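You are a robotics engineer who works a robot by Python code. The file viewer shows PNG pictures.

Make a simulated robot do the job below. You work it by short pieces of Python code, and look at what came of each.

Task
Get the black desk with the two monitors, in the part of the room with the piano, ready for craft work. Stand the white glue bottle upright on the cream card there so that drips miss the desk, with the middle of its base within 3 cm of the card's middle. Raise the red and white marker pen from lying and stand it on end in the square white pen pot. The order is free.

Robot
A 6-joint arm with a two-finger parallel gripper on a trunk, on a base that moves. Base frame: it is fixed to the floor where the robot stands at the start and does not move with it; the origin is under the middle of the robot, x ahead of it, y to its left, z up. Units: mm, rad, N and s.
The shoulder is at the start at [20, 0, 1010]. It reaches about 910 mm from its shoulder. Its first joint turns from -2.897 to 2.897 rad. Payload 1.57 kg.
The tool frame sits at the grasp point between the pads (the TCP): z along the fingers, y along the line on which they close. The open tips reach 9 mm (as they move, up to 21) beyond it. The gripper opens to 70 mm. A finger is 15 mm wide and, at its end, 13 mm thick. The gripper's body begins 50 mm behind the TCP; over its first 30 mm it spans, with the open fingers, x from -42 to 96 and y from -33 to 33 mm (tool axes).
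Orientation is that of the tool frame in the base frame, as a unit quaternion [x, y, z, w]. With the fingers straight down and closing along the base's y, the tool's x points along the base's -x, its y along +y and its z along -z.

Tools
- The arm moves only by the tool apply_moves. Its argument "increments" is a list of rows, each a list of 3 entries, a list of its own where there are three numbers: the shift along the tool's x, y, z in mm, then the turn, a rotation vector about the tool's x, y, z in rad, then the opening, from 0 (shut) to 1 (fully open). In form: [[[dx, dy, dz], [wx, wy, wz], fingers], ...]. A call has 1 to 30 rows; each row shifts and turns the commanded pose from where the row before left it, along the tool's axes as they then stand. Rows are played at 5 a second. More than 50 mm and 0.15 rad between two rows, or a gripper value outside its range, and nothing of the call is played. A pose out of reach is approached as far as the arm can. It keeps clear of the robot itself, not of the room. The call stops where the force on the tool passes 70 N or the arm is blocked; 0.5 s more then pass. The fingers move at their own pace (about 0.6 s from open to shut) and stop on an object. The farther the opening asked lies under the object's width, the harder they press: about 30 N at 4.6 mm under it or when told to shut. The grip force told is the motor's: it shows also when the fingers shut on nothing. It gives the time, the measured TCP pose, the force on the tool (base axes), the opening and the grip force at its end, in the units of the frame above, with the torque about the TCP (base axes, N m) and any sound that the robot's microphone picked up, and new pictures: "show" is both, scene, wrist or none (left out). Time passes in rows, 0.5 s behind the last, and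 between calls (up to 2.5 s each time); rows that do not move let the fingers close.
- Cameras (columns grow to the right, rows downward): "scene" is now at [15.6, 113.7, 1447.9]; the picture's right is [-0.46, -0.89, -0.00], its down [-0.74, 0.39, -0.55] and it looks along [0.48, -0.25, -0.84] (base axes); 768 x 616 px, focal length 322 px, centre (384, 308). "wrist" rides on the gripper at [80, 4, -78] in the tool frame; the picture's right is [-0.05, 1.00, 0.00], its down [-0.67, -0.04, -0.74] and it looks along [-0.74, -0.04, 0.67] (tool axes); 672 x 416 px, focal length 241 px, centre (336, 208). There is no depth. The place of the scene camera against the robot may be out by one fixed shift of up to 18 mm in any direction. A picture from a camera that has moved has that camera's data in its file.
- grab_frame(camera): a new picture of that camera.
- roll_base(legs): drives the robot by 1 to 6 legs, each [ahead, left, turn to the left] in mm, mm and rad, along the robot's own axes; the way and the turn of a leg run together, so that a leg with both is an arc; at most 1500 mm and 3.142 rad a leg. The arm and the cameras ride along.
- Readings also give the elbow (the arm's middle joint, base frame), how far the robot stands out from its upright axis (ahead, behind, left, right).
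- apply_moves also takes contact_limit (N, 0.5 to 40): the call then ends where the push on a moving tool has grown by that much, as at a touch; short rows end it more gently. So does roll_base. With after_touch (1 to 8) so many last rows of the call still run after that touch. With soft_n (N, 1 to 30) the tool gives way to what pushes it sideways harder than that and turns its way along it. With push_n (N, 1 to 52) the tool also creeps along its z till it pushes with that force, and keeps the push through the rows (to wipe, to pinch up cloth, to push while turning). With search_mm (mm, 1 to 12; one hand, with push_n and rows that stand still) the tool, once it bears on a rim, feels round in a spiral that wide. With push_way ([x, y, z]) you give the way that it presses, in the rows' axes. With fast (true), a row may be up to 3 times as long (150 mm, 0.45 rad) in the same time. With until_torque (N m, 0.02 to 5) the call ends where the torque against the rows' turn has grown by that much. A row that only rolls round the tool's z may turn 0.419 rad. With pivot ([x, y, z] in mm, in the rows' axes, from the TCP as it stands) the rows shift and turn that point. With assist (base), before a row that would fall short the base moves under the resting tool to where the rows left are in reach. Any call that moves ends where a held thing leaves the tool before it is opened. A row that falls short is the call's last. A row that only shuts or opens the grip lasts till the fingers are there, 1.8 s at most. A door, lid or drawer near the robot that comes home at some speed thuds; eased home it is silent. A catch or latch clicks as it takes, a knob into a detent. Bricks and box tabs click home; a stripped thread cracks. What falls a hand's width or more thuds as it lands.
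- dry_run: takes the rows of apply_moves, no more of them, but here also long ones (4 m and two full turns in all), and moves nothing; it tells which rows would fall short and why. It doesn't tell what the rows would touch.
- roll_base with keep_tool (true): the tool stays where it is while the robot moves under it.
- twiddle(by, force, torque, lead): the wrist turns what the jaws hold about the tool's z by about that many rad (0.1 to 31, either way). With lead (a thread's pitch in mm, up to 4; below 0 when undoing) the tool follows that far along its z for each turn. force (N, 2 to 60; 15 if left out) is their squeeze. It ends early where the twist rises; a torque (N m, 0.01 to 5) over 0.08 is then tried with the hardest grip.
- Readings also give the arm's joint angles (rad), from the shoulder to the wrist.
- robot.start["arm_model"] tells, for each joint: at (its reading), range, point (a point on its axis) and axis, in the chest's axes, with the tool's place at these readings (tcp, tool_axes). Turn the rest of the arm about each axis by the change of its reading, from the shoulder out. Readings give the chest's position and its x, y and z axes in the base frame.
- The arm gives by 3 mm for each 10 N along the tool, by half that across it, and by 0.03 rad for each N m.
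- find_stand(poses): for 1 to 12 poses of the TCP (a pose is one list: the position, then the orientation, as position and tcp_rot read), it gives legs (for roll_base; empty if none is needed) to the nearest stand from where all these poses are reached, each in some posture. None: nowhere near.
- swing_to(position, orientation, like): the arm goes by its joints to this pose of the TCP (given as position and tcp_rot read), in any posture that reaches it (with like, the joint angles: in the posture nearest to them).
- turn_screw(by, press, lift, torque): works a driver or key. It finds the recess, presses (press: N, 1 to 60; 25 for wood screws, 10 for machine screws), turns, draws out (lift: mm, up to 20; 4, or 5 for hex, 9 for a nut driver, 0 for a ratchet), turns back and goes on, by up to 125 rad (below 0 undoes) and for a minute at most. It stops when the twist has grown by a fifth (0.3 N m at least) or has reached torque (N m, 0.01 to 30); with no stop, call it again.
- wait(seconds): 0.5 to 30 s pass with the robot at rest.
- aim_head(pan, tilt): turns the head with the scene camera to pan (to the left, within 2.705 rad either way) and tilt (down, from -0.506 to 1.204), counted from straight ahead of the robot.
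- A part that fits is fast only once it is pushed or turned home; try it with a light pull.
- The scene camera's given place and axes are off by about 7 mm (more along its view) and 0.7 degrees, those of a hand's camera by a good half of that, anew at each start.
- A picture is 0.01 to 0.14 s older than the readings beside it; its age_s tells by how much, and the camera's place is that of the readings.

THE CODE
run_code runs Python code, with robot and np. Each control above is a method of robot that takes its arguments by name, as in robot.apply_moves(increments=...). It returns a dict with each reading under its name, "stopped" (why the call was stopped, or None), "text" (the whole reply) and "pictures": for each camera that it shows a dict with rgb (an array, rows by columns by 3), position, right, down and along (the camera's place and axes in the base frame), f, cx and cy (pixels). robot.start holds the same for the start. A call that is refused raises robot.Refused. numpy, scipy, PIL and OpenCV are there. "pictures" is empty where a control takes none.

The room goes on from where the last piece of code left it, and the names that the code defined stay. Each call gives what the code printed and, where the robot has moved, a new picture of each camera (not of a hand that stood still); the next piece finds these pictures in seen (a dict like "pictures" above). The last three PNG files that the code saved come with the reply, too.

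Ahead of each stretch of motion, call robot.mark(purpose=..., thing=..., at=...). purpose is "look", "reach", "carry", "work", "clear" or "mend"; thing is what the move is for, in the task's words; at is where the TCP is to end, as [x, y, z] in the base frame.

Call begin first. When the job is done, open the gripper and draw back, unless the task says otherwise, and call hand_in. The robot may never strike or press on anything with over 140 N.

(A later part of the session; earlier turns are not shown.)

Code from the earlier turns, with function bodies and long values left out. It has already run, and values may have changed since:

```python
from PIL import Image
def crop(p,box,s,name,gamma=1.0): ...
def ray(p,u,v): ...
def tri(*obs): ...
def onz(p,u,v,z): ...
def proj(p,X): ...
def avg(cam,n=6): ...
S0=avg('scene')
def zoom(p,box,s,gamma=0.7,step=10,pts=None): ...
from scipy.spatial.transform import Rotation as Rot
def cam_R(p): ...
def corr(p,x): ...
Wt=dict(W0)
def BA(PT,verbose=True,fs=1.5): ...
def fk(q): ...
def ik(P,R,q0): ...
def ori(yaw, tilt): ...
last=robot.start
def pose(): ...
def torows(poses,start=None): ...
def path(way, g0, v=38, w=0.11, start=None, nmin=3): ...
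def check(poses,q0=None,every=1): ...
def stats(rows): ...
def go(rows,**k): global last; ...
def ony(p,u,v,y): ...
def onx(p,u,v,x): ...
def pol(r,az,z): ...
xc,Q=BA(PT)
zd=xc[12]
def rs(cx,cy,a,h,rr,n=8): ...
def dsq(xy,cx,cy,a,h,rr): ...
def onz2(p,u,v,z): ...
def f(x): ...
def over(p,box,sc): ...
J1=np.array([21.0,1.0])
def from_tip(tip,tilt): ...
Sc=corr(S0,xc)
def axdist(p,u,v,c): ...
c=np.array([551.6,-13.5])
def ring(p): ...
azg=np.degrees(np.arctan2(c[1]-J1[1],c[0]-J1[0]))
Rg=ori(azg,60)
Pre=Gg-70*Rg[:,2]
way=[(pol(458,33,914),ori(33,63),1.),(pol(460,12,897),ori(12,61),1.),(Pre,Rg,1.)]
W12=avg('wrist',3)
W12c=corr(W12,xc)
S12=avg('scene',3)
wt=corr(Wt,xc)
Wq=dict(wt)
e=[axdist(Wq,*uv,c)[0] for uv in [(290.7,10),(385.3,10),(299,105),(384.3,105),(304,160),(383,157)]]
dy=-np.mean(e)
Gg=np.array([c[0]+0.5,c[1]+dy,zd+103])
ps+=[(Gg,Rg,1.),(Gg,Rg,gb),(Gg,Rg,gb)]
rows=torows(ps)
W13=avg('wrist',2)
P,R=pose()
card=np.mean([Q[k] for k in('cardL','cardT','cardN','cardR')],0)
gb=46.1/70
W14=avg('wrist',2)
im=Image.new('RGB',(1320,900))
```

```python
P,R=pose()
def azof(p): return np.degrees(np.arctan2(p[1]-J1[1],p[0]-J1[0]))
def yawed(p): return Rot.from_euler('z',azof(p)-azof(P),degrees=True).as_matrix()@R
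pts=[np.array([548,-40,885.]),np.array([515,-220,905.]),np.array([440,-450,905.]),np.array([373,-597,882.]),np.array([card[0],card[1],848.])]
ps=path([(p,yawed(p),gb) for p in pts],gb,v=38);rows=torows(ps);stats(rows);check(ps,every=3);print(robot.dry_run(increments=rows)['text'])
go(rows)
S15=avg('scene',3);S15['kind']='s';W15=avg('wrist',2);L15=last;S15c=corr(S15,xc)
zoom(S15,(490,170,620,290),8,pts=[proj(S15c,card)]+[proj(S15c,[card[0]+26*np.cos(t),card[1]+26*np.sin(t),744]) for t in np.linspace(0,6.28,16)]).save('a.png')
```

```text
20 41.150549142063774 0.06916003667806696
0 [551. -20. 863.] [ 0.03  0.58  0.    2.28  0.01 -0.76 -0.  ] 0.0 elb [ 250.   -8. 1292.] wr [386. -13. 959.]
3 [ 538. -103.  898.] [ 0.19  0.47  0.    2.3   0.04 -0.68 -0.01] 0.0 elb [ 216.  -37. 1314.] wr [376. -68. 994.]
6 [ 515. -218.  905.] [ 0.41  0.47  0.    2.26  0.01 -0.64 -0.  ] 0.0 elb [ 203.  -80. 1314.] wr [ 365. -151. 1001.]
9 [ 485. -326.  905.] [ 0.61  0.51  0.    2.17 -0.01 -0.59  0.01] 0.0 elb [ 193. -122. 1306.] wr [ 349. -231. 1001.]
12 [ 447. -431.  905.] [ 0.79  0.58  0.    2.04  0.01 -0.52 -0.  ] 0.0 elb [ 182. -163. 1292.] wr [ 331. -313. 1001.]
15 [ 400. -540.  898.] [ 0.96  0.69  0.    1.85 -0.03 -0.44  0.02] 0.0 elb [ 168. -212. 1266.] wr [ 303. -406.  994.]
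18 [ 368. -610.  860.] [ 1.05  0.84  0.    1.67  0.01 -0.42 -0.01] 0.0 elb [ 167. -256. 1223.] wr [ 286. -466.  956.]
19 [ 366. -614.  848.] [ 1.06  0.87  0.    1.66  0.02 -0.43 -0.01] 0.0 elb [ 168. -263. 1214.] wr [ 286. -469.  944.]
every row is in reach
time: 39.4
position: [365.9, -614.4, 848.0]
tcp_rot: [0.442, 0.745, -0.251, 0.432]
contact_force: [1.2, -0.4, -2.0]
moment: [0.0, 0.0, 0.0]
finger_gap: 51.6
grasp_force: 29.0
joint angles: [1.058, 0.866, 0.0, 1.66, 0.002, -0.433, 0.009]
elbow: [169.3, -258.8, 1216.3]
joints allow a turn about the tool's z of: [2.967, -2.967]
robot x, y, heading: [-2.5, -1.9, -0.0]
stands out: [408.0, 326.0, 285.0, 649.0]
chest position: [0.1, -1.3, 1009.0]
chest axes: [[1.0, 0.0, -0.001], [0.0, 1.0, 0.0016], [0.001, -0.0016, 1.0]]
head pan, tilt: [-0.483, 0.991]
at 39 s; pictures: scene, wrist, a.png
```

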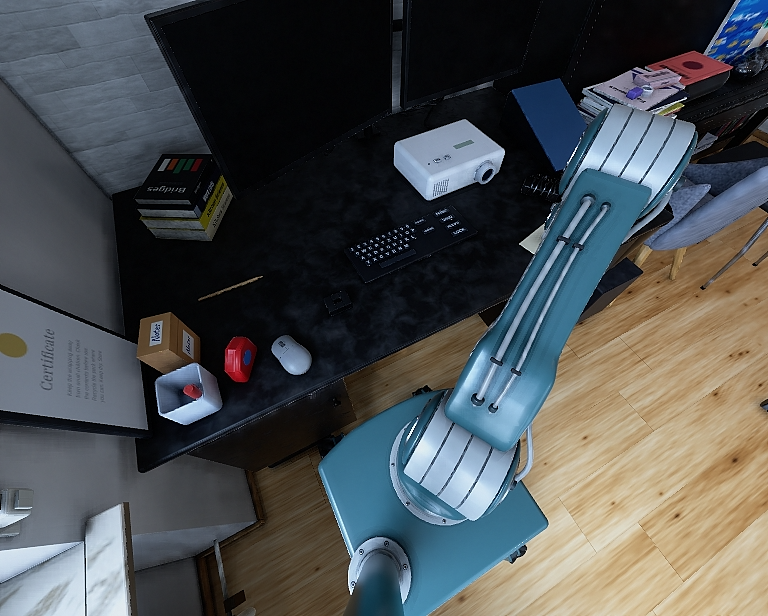

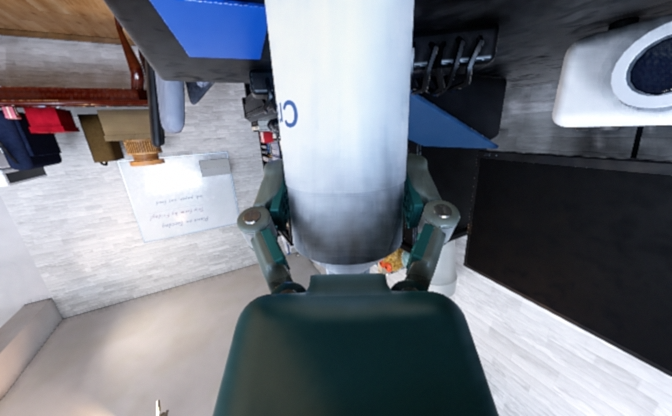

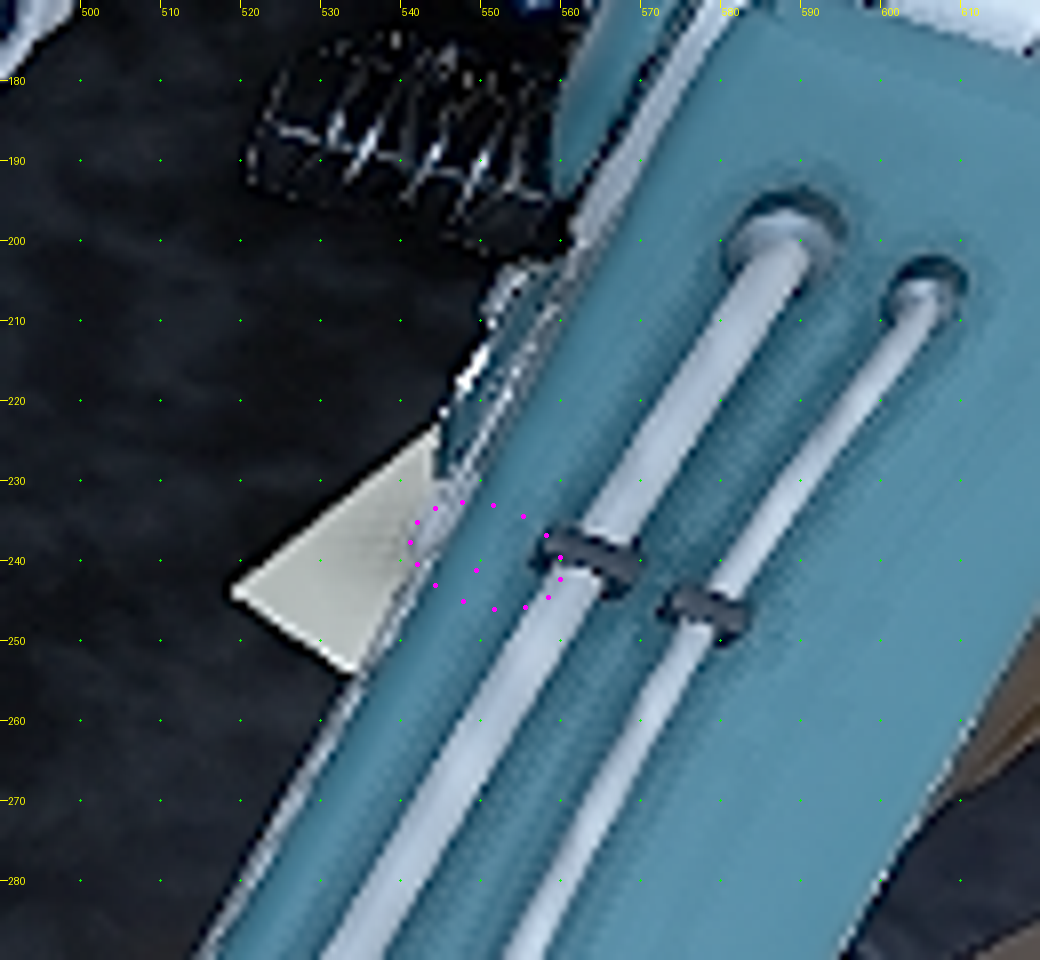

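```python
P,R=pose()
go(torows([(P+[0,0,-dz],R,gb) for dz in (3,6,8,10,12,14)]),contact_limit=4)
```

```text
time: 40.9
position: [367.7, -614.6, 842.2]
tcp_rot: [0.44, 0.745, -0.251, 0.434]
contact_force: [-0.1, 0.1, 0.5]
moment: [-0.05, 0.01, 0.0]
finger_gap: 51.6
grasp_force: 28.4
joint angles: [1.056, 0.881, 0.0, 1.653, 0.003, -0.443, 0.007]
elbow: [168.1, -261.4, 1211.5]
joints allow a turn about the tool's z of: [2.967, -2.967]
robot x, y, heading: [-2.5, -1.9, -0.0]
stands out: [409.0, 326.0, 285.0, 649.0]
chest position: [0.0, -1.2, 1009.0]
chest axes: [[1.0, 0.0, -0.0009], [0.0, 1.0, 0.0014], [0.0009, -0.0014, 1.0]]
head pan, tilt: [-0.483, 0.991]
stopped in row 5: the force on the tool changed by as much as was asked; the commanded pose now lies on the row's line, as far along as the tool got
at 41 s; pictures: scene, wrist
```

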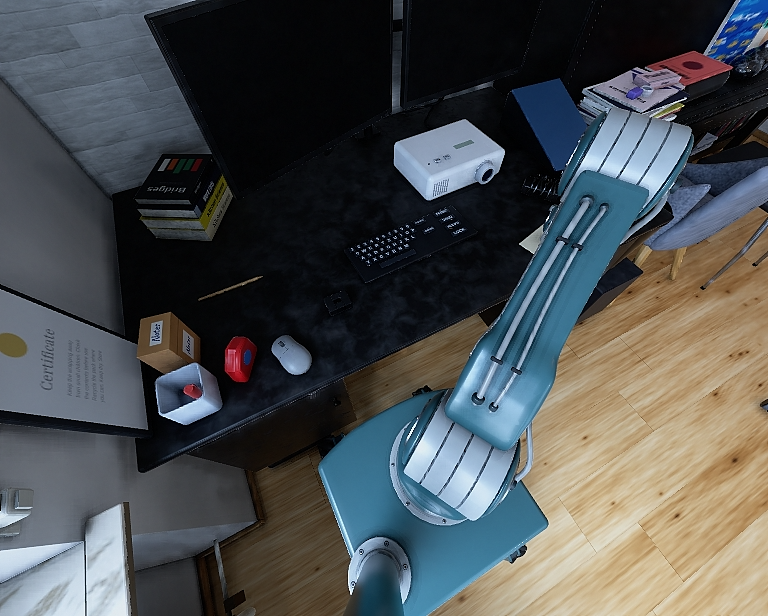

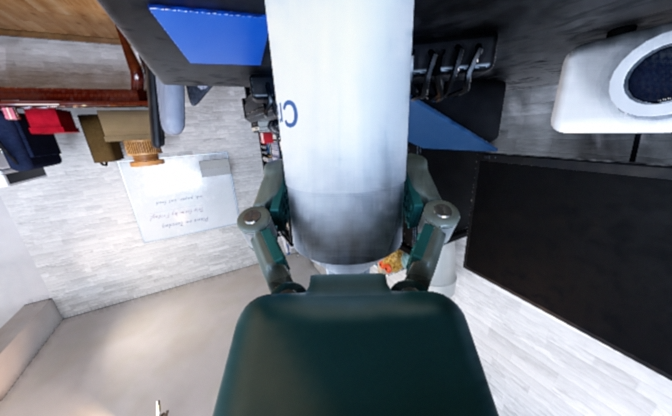

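```python
P,R=pose()
Pend=pol(555,-71,925);Rend=ori(-71,56)
ps=[(P,R,1.),(P,R,1.)]+path([(P-70*R[:,2],R,1.),(Pend,Rend,1.)],1.,v=30)
rows=torows(ps);stats(rows);q=check(ps,every=2);print(robot.dry_run(increments=rows)['text'])
print([proj(Sc,x).round() for x in fk(q)[2]],proj(Sc,Pend).round())
robot.mark(purpose='clear',thing='white glue bottle',at=Pend.round(1).tolist())
go(rows)
S16=avg('scene',4);S16['kind']='s';W16=avg('wrist',3);W16['kind']='w';S16c=corr(S16,xc)
zoom(S16,(500,180,620,290),9,gamma=1.1,pts=[proj(S16c,card)]+[proj(S16c,[card[0]+26*np.cos(t),card[1]+26*np.sin(t),736.2]) for t in np.linspace(0,6.28,16)]+[proj(S16c,[card[0],card[1],925])]+[proj(S16c,Q[k]) for k in('cardL','cardT','cardN','cardR')]).save('a.png')
zoom(S16,(125,320,275,450),7).save('b.png')
```

```text
12 30.323862935736543 0.03465849675661633
0 [ 368. -615.  842.] [ 1.06  0.89  0.    1.65  0.   -0.44  0.01] 0.0 elb [ 170. -265. 1209.] wr [ 286. -470.  937.]
2 [ 365. -606.  847.] [ 1.05  0.86  0.    1.69  0.01 -0.46  0.  ] 0.0 elb [ 168. -260. 1218.] wr [ 284. -461.  943.]
4 [ 345. -568.  871.] [ 1.05  0.73  0.    1.86  0.02 -0.51  0.  ] 0.0 elb [ 155. -235. 1253.] wr [ 264. -424.  967.]
6 [ 311. -546.  893.] [ 1.07  0.62  0.    1.99  0.06 -0.5  -0.03] 0.0 elb [ 136. -213. 1282.] wr [ 238. -399.  991.]
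8 [ 263. -530.  911.] [ 1.13  0.51  0.    2.11  0.08 -0.49 -0.04] 0.0 elb [ 110. -191. 1306.] wr [ 200. -381. 1014.]
10 [ 212. -524.  923.] [ 1.22  0.44  0.    2.18  0.02 -0.46 -0.01] 0.0 elb [  85. -177. 1321.] wr [ 159. -374. 1030.]
11 [ 202. -524.  925.] [ 1.24  0.43  0.    2.19  0.01 -0.46 -0.  ] 0.0 elb [  81. -175. 1323.] wr [ 150. -374. 1032.]
every row is in reach
[array([440., 464.]), array([459., 449.]), array([505., 399.]), array([746., 125.]), array([688., 173.]), array([608., 253.]), array([609., 250.])] [611. 245.]
time: 44.4
position: [201.1, -524.6, 924.6]
tcp_rot: [0.512, 0.719, -0.272, 0.384]
contact_force: [-1.1, 0.4, 0.1]
moment: [0.0, 0.0, 0.02]
finger_gap: 70.1
grasp_force: 0.0
joint angles: [1.239, 0.426, 0.0, 2.197, -0.01, -0.461, 0.009]
elbow: [80.2, -173.5, 1324.7]
joints allow a turn about the tool's z of: [2.967, -2.967]
robot x, y, heading: [-2.5, -1.9, -0.0]
stands out: [327.0, 326.0, 285.0, 550.0]
chest position: [0.1, -1.7, 1008.6]
chest axes: [[1.0, 0.0, -0.0005], [0.0, 1.0, 0.0009], [0.0005, -0.0009, 1.0]]
head pan, tilt: [-0.483, 0.991]
at 44 s; pictures: scene, wrist, a.png, b.png
```

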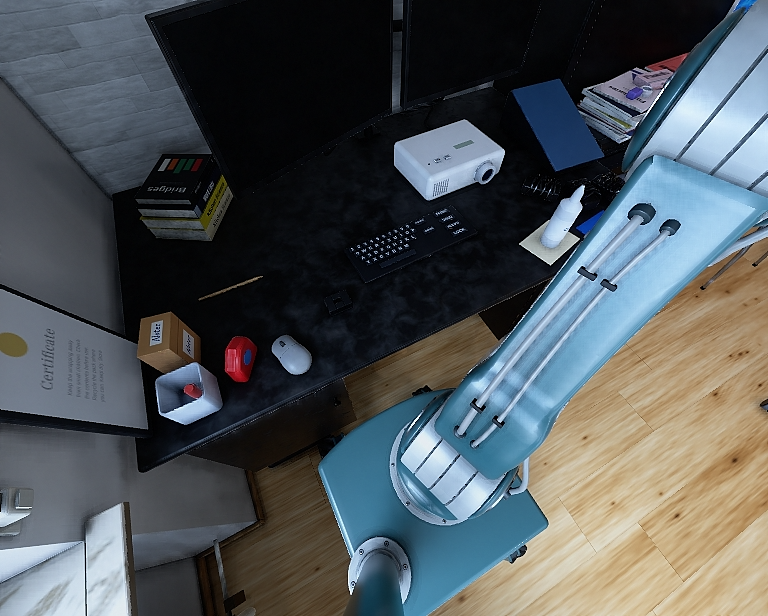

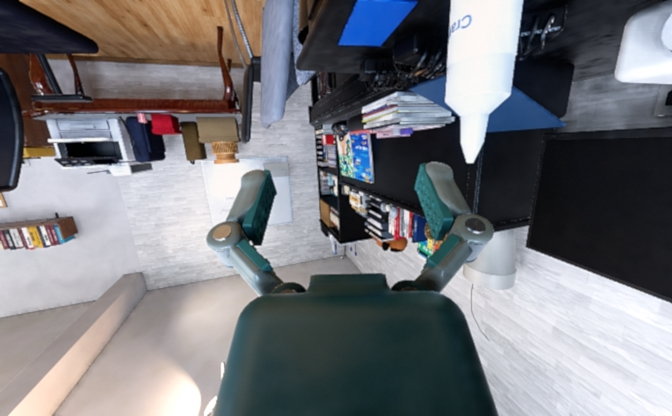

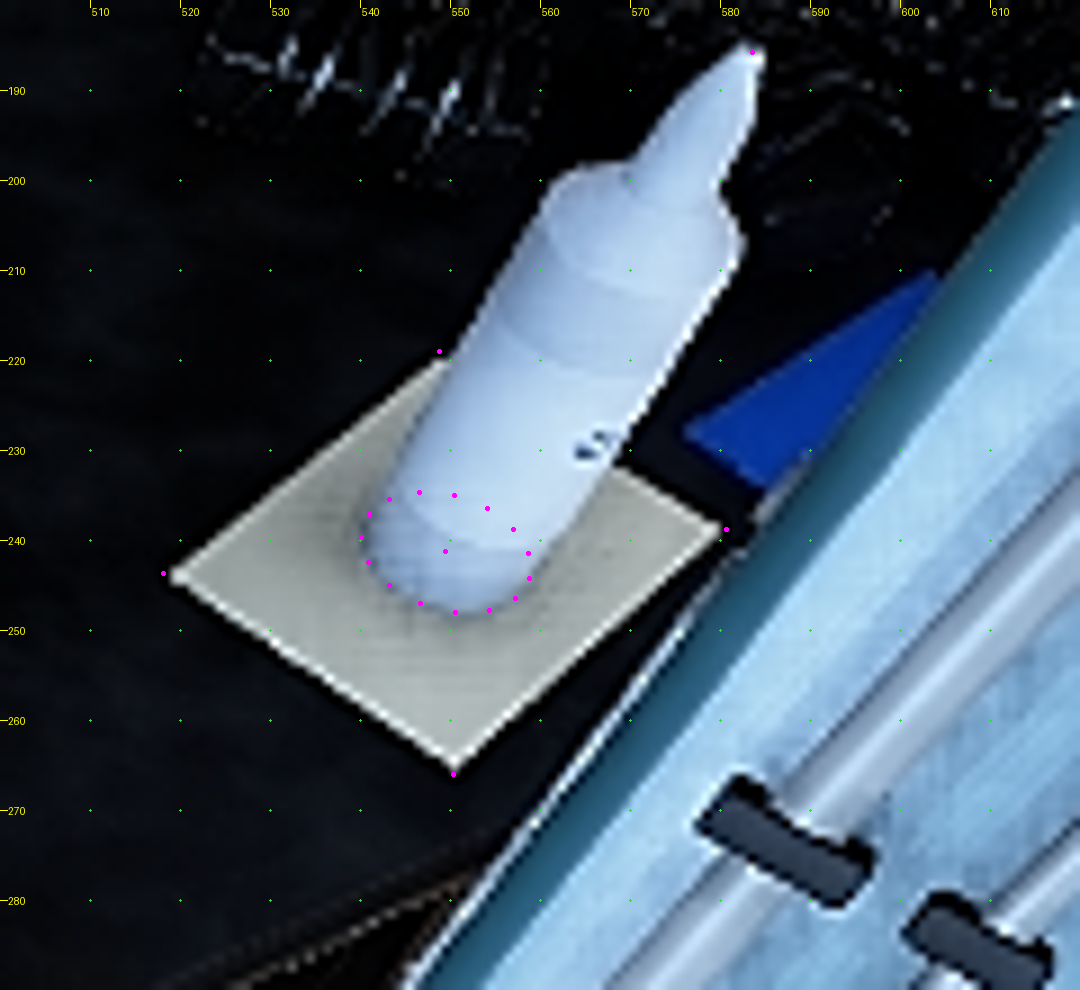

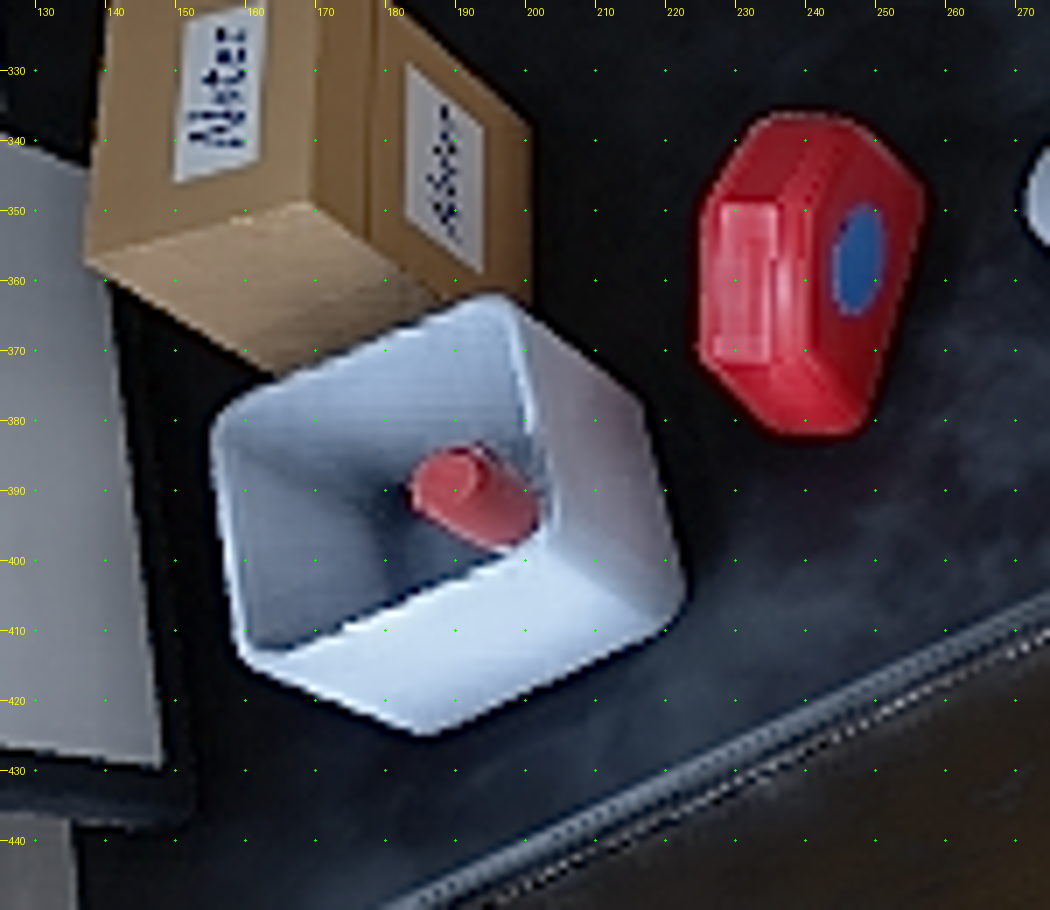

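```python
W16c=corr(W16,xc)
t,res=tri((S16c,583.5,185.5),(W16c,471,163));print('bottle tip',t,res,'off card middle',np.linalg.norm(t[:2]-card[:2]).round(1))
print('base centre',onz(S16c,549.6,241.4,736.2))
top=onz(S16c,188.8,388.5,875);print('marker top',top,'lean',np.degrees(np.arctan2(np.linalg.norm(top[:2]-[353,352]),134)).round(1))
a=S0['rgb'].mean(2);b=S16['rgb'].mean(2)
Image.fromarray(np.clip(np.abs(a-b)*2,0,255).astype(np.uint8)).save('a.png')
```

```text
bottle tip [ 366.2 -612.6  926.2] [0.4, 0.4] off card middle 1.4
base centre [ 365.5 -613.9  736.2]
marker top [327.6 331.8 875. ] lean 13.6
at 44 s; pictures: a.png
```

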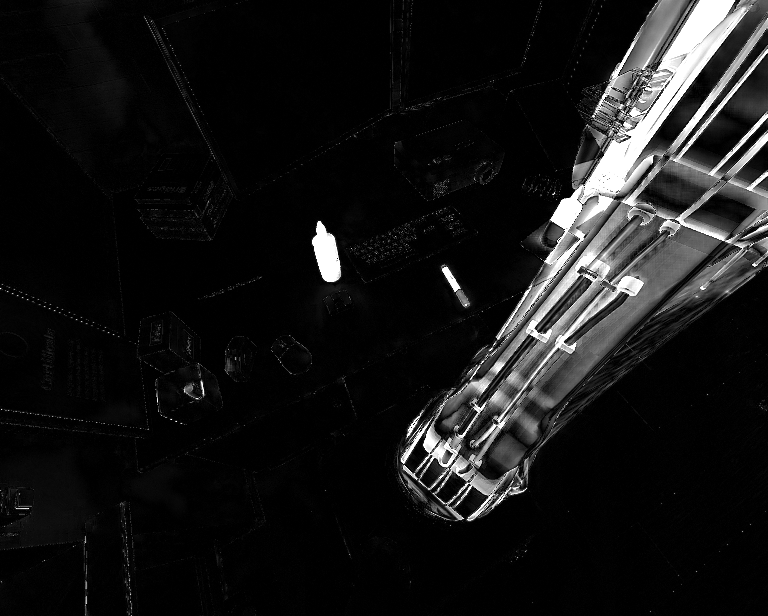

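Request:
hand_in()

```text
Handed in.
```

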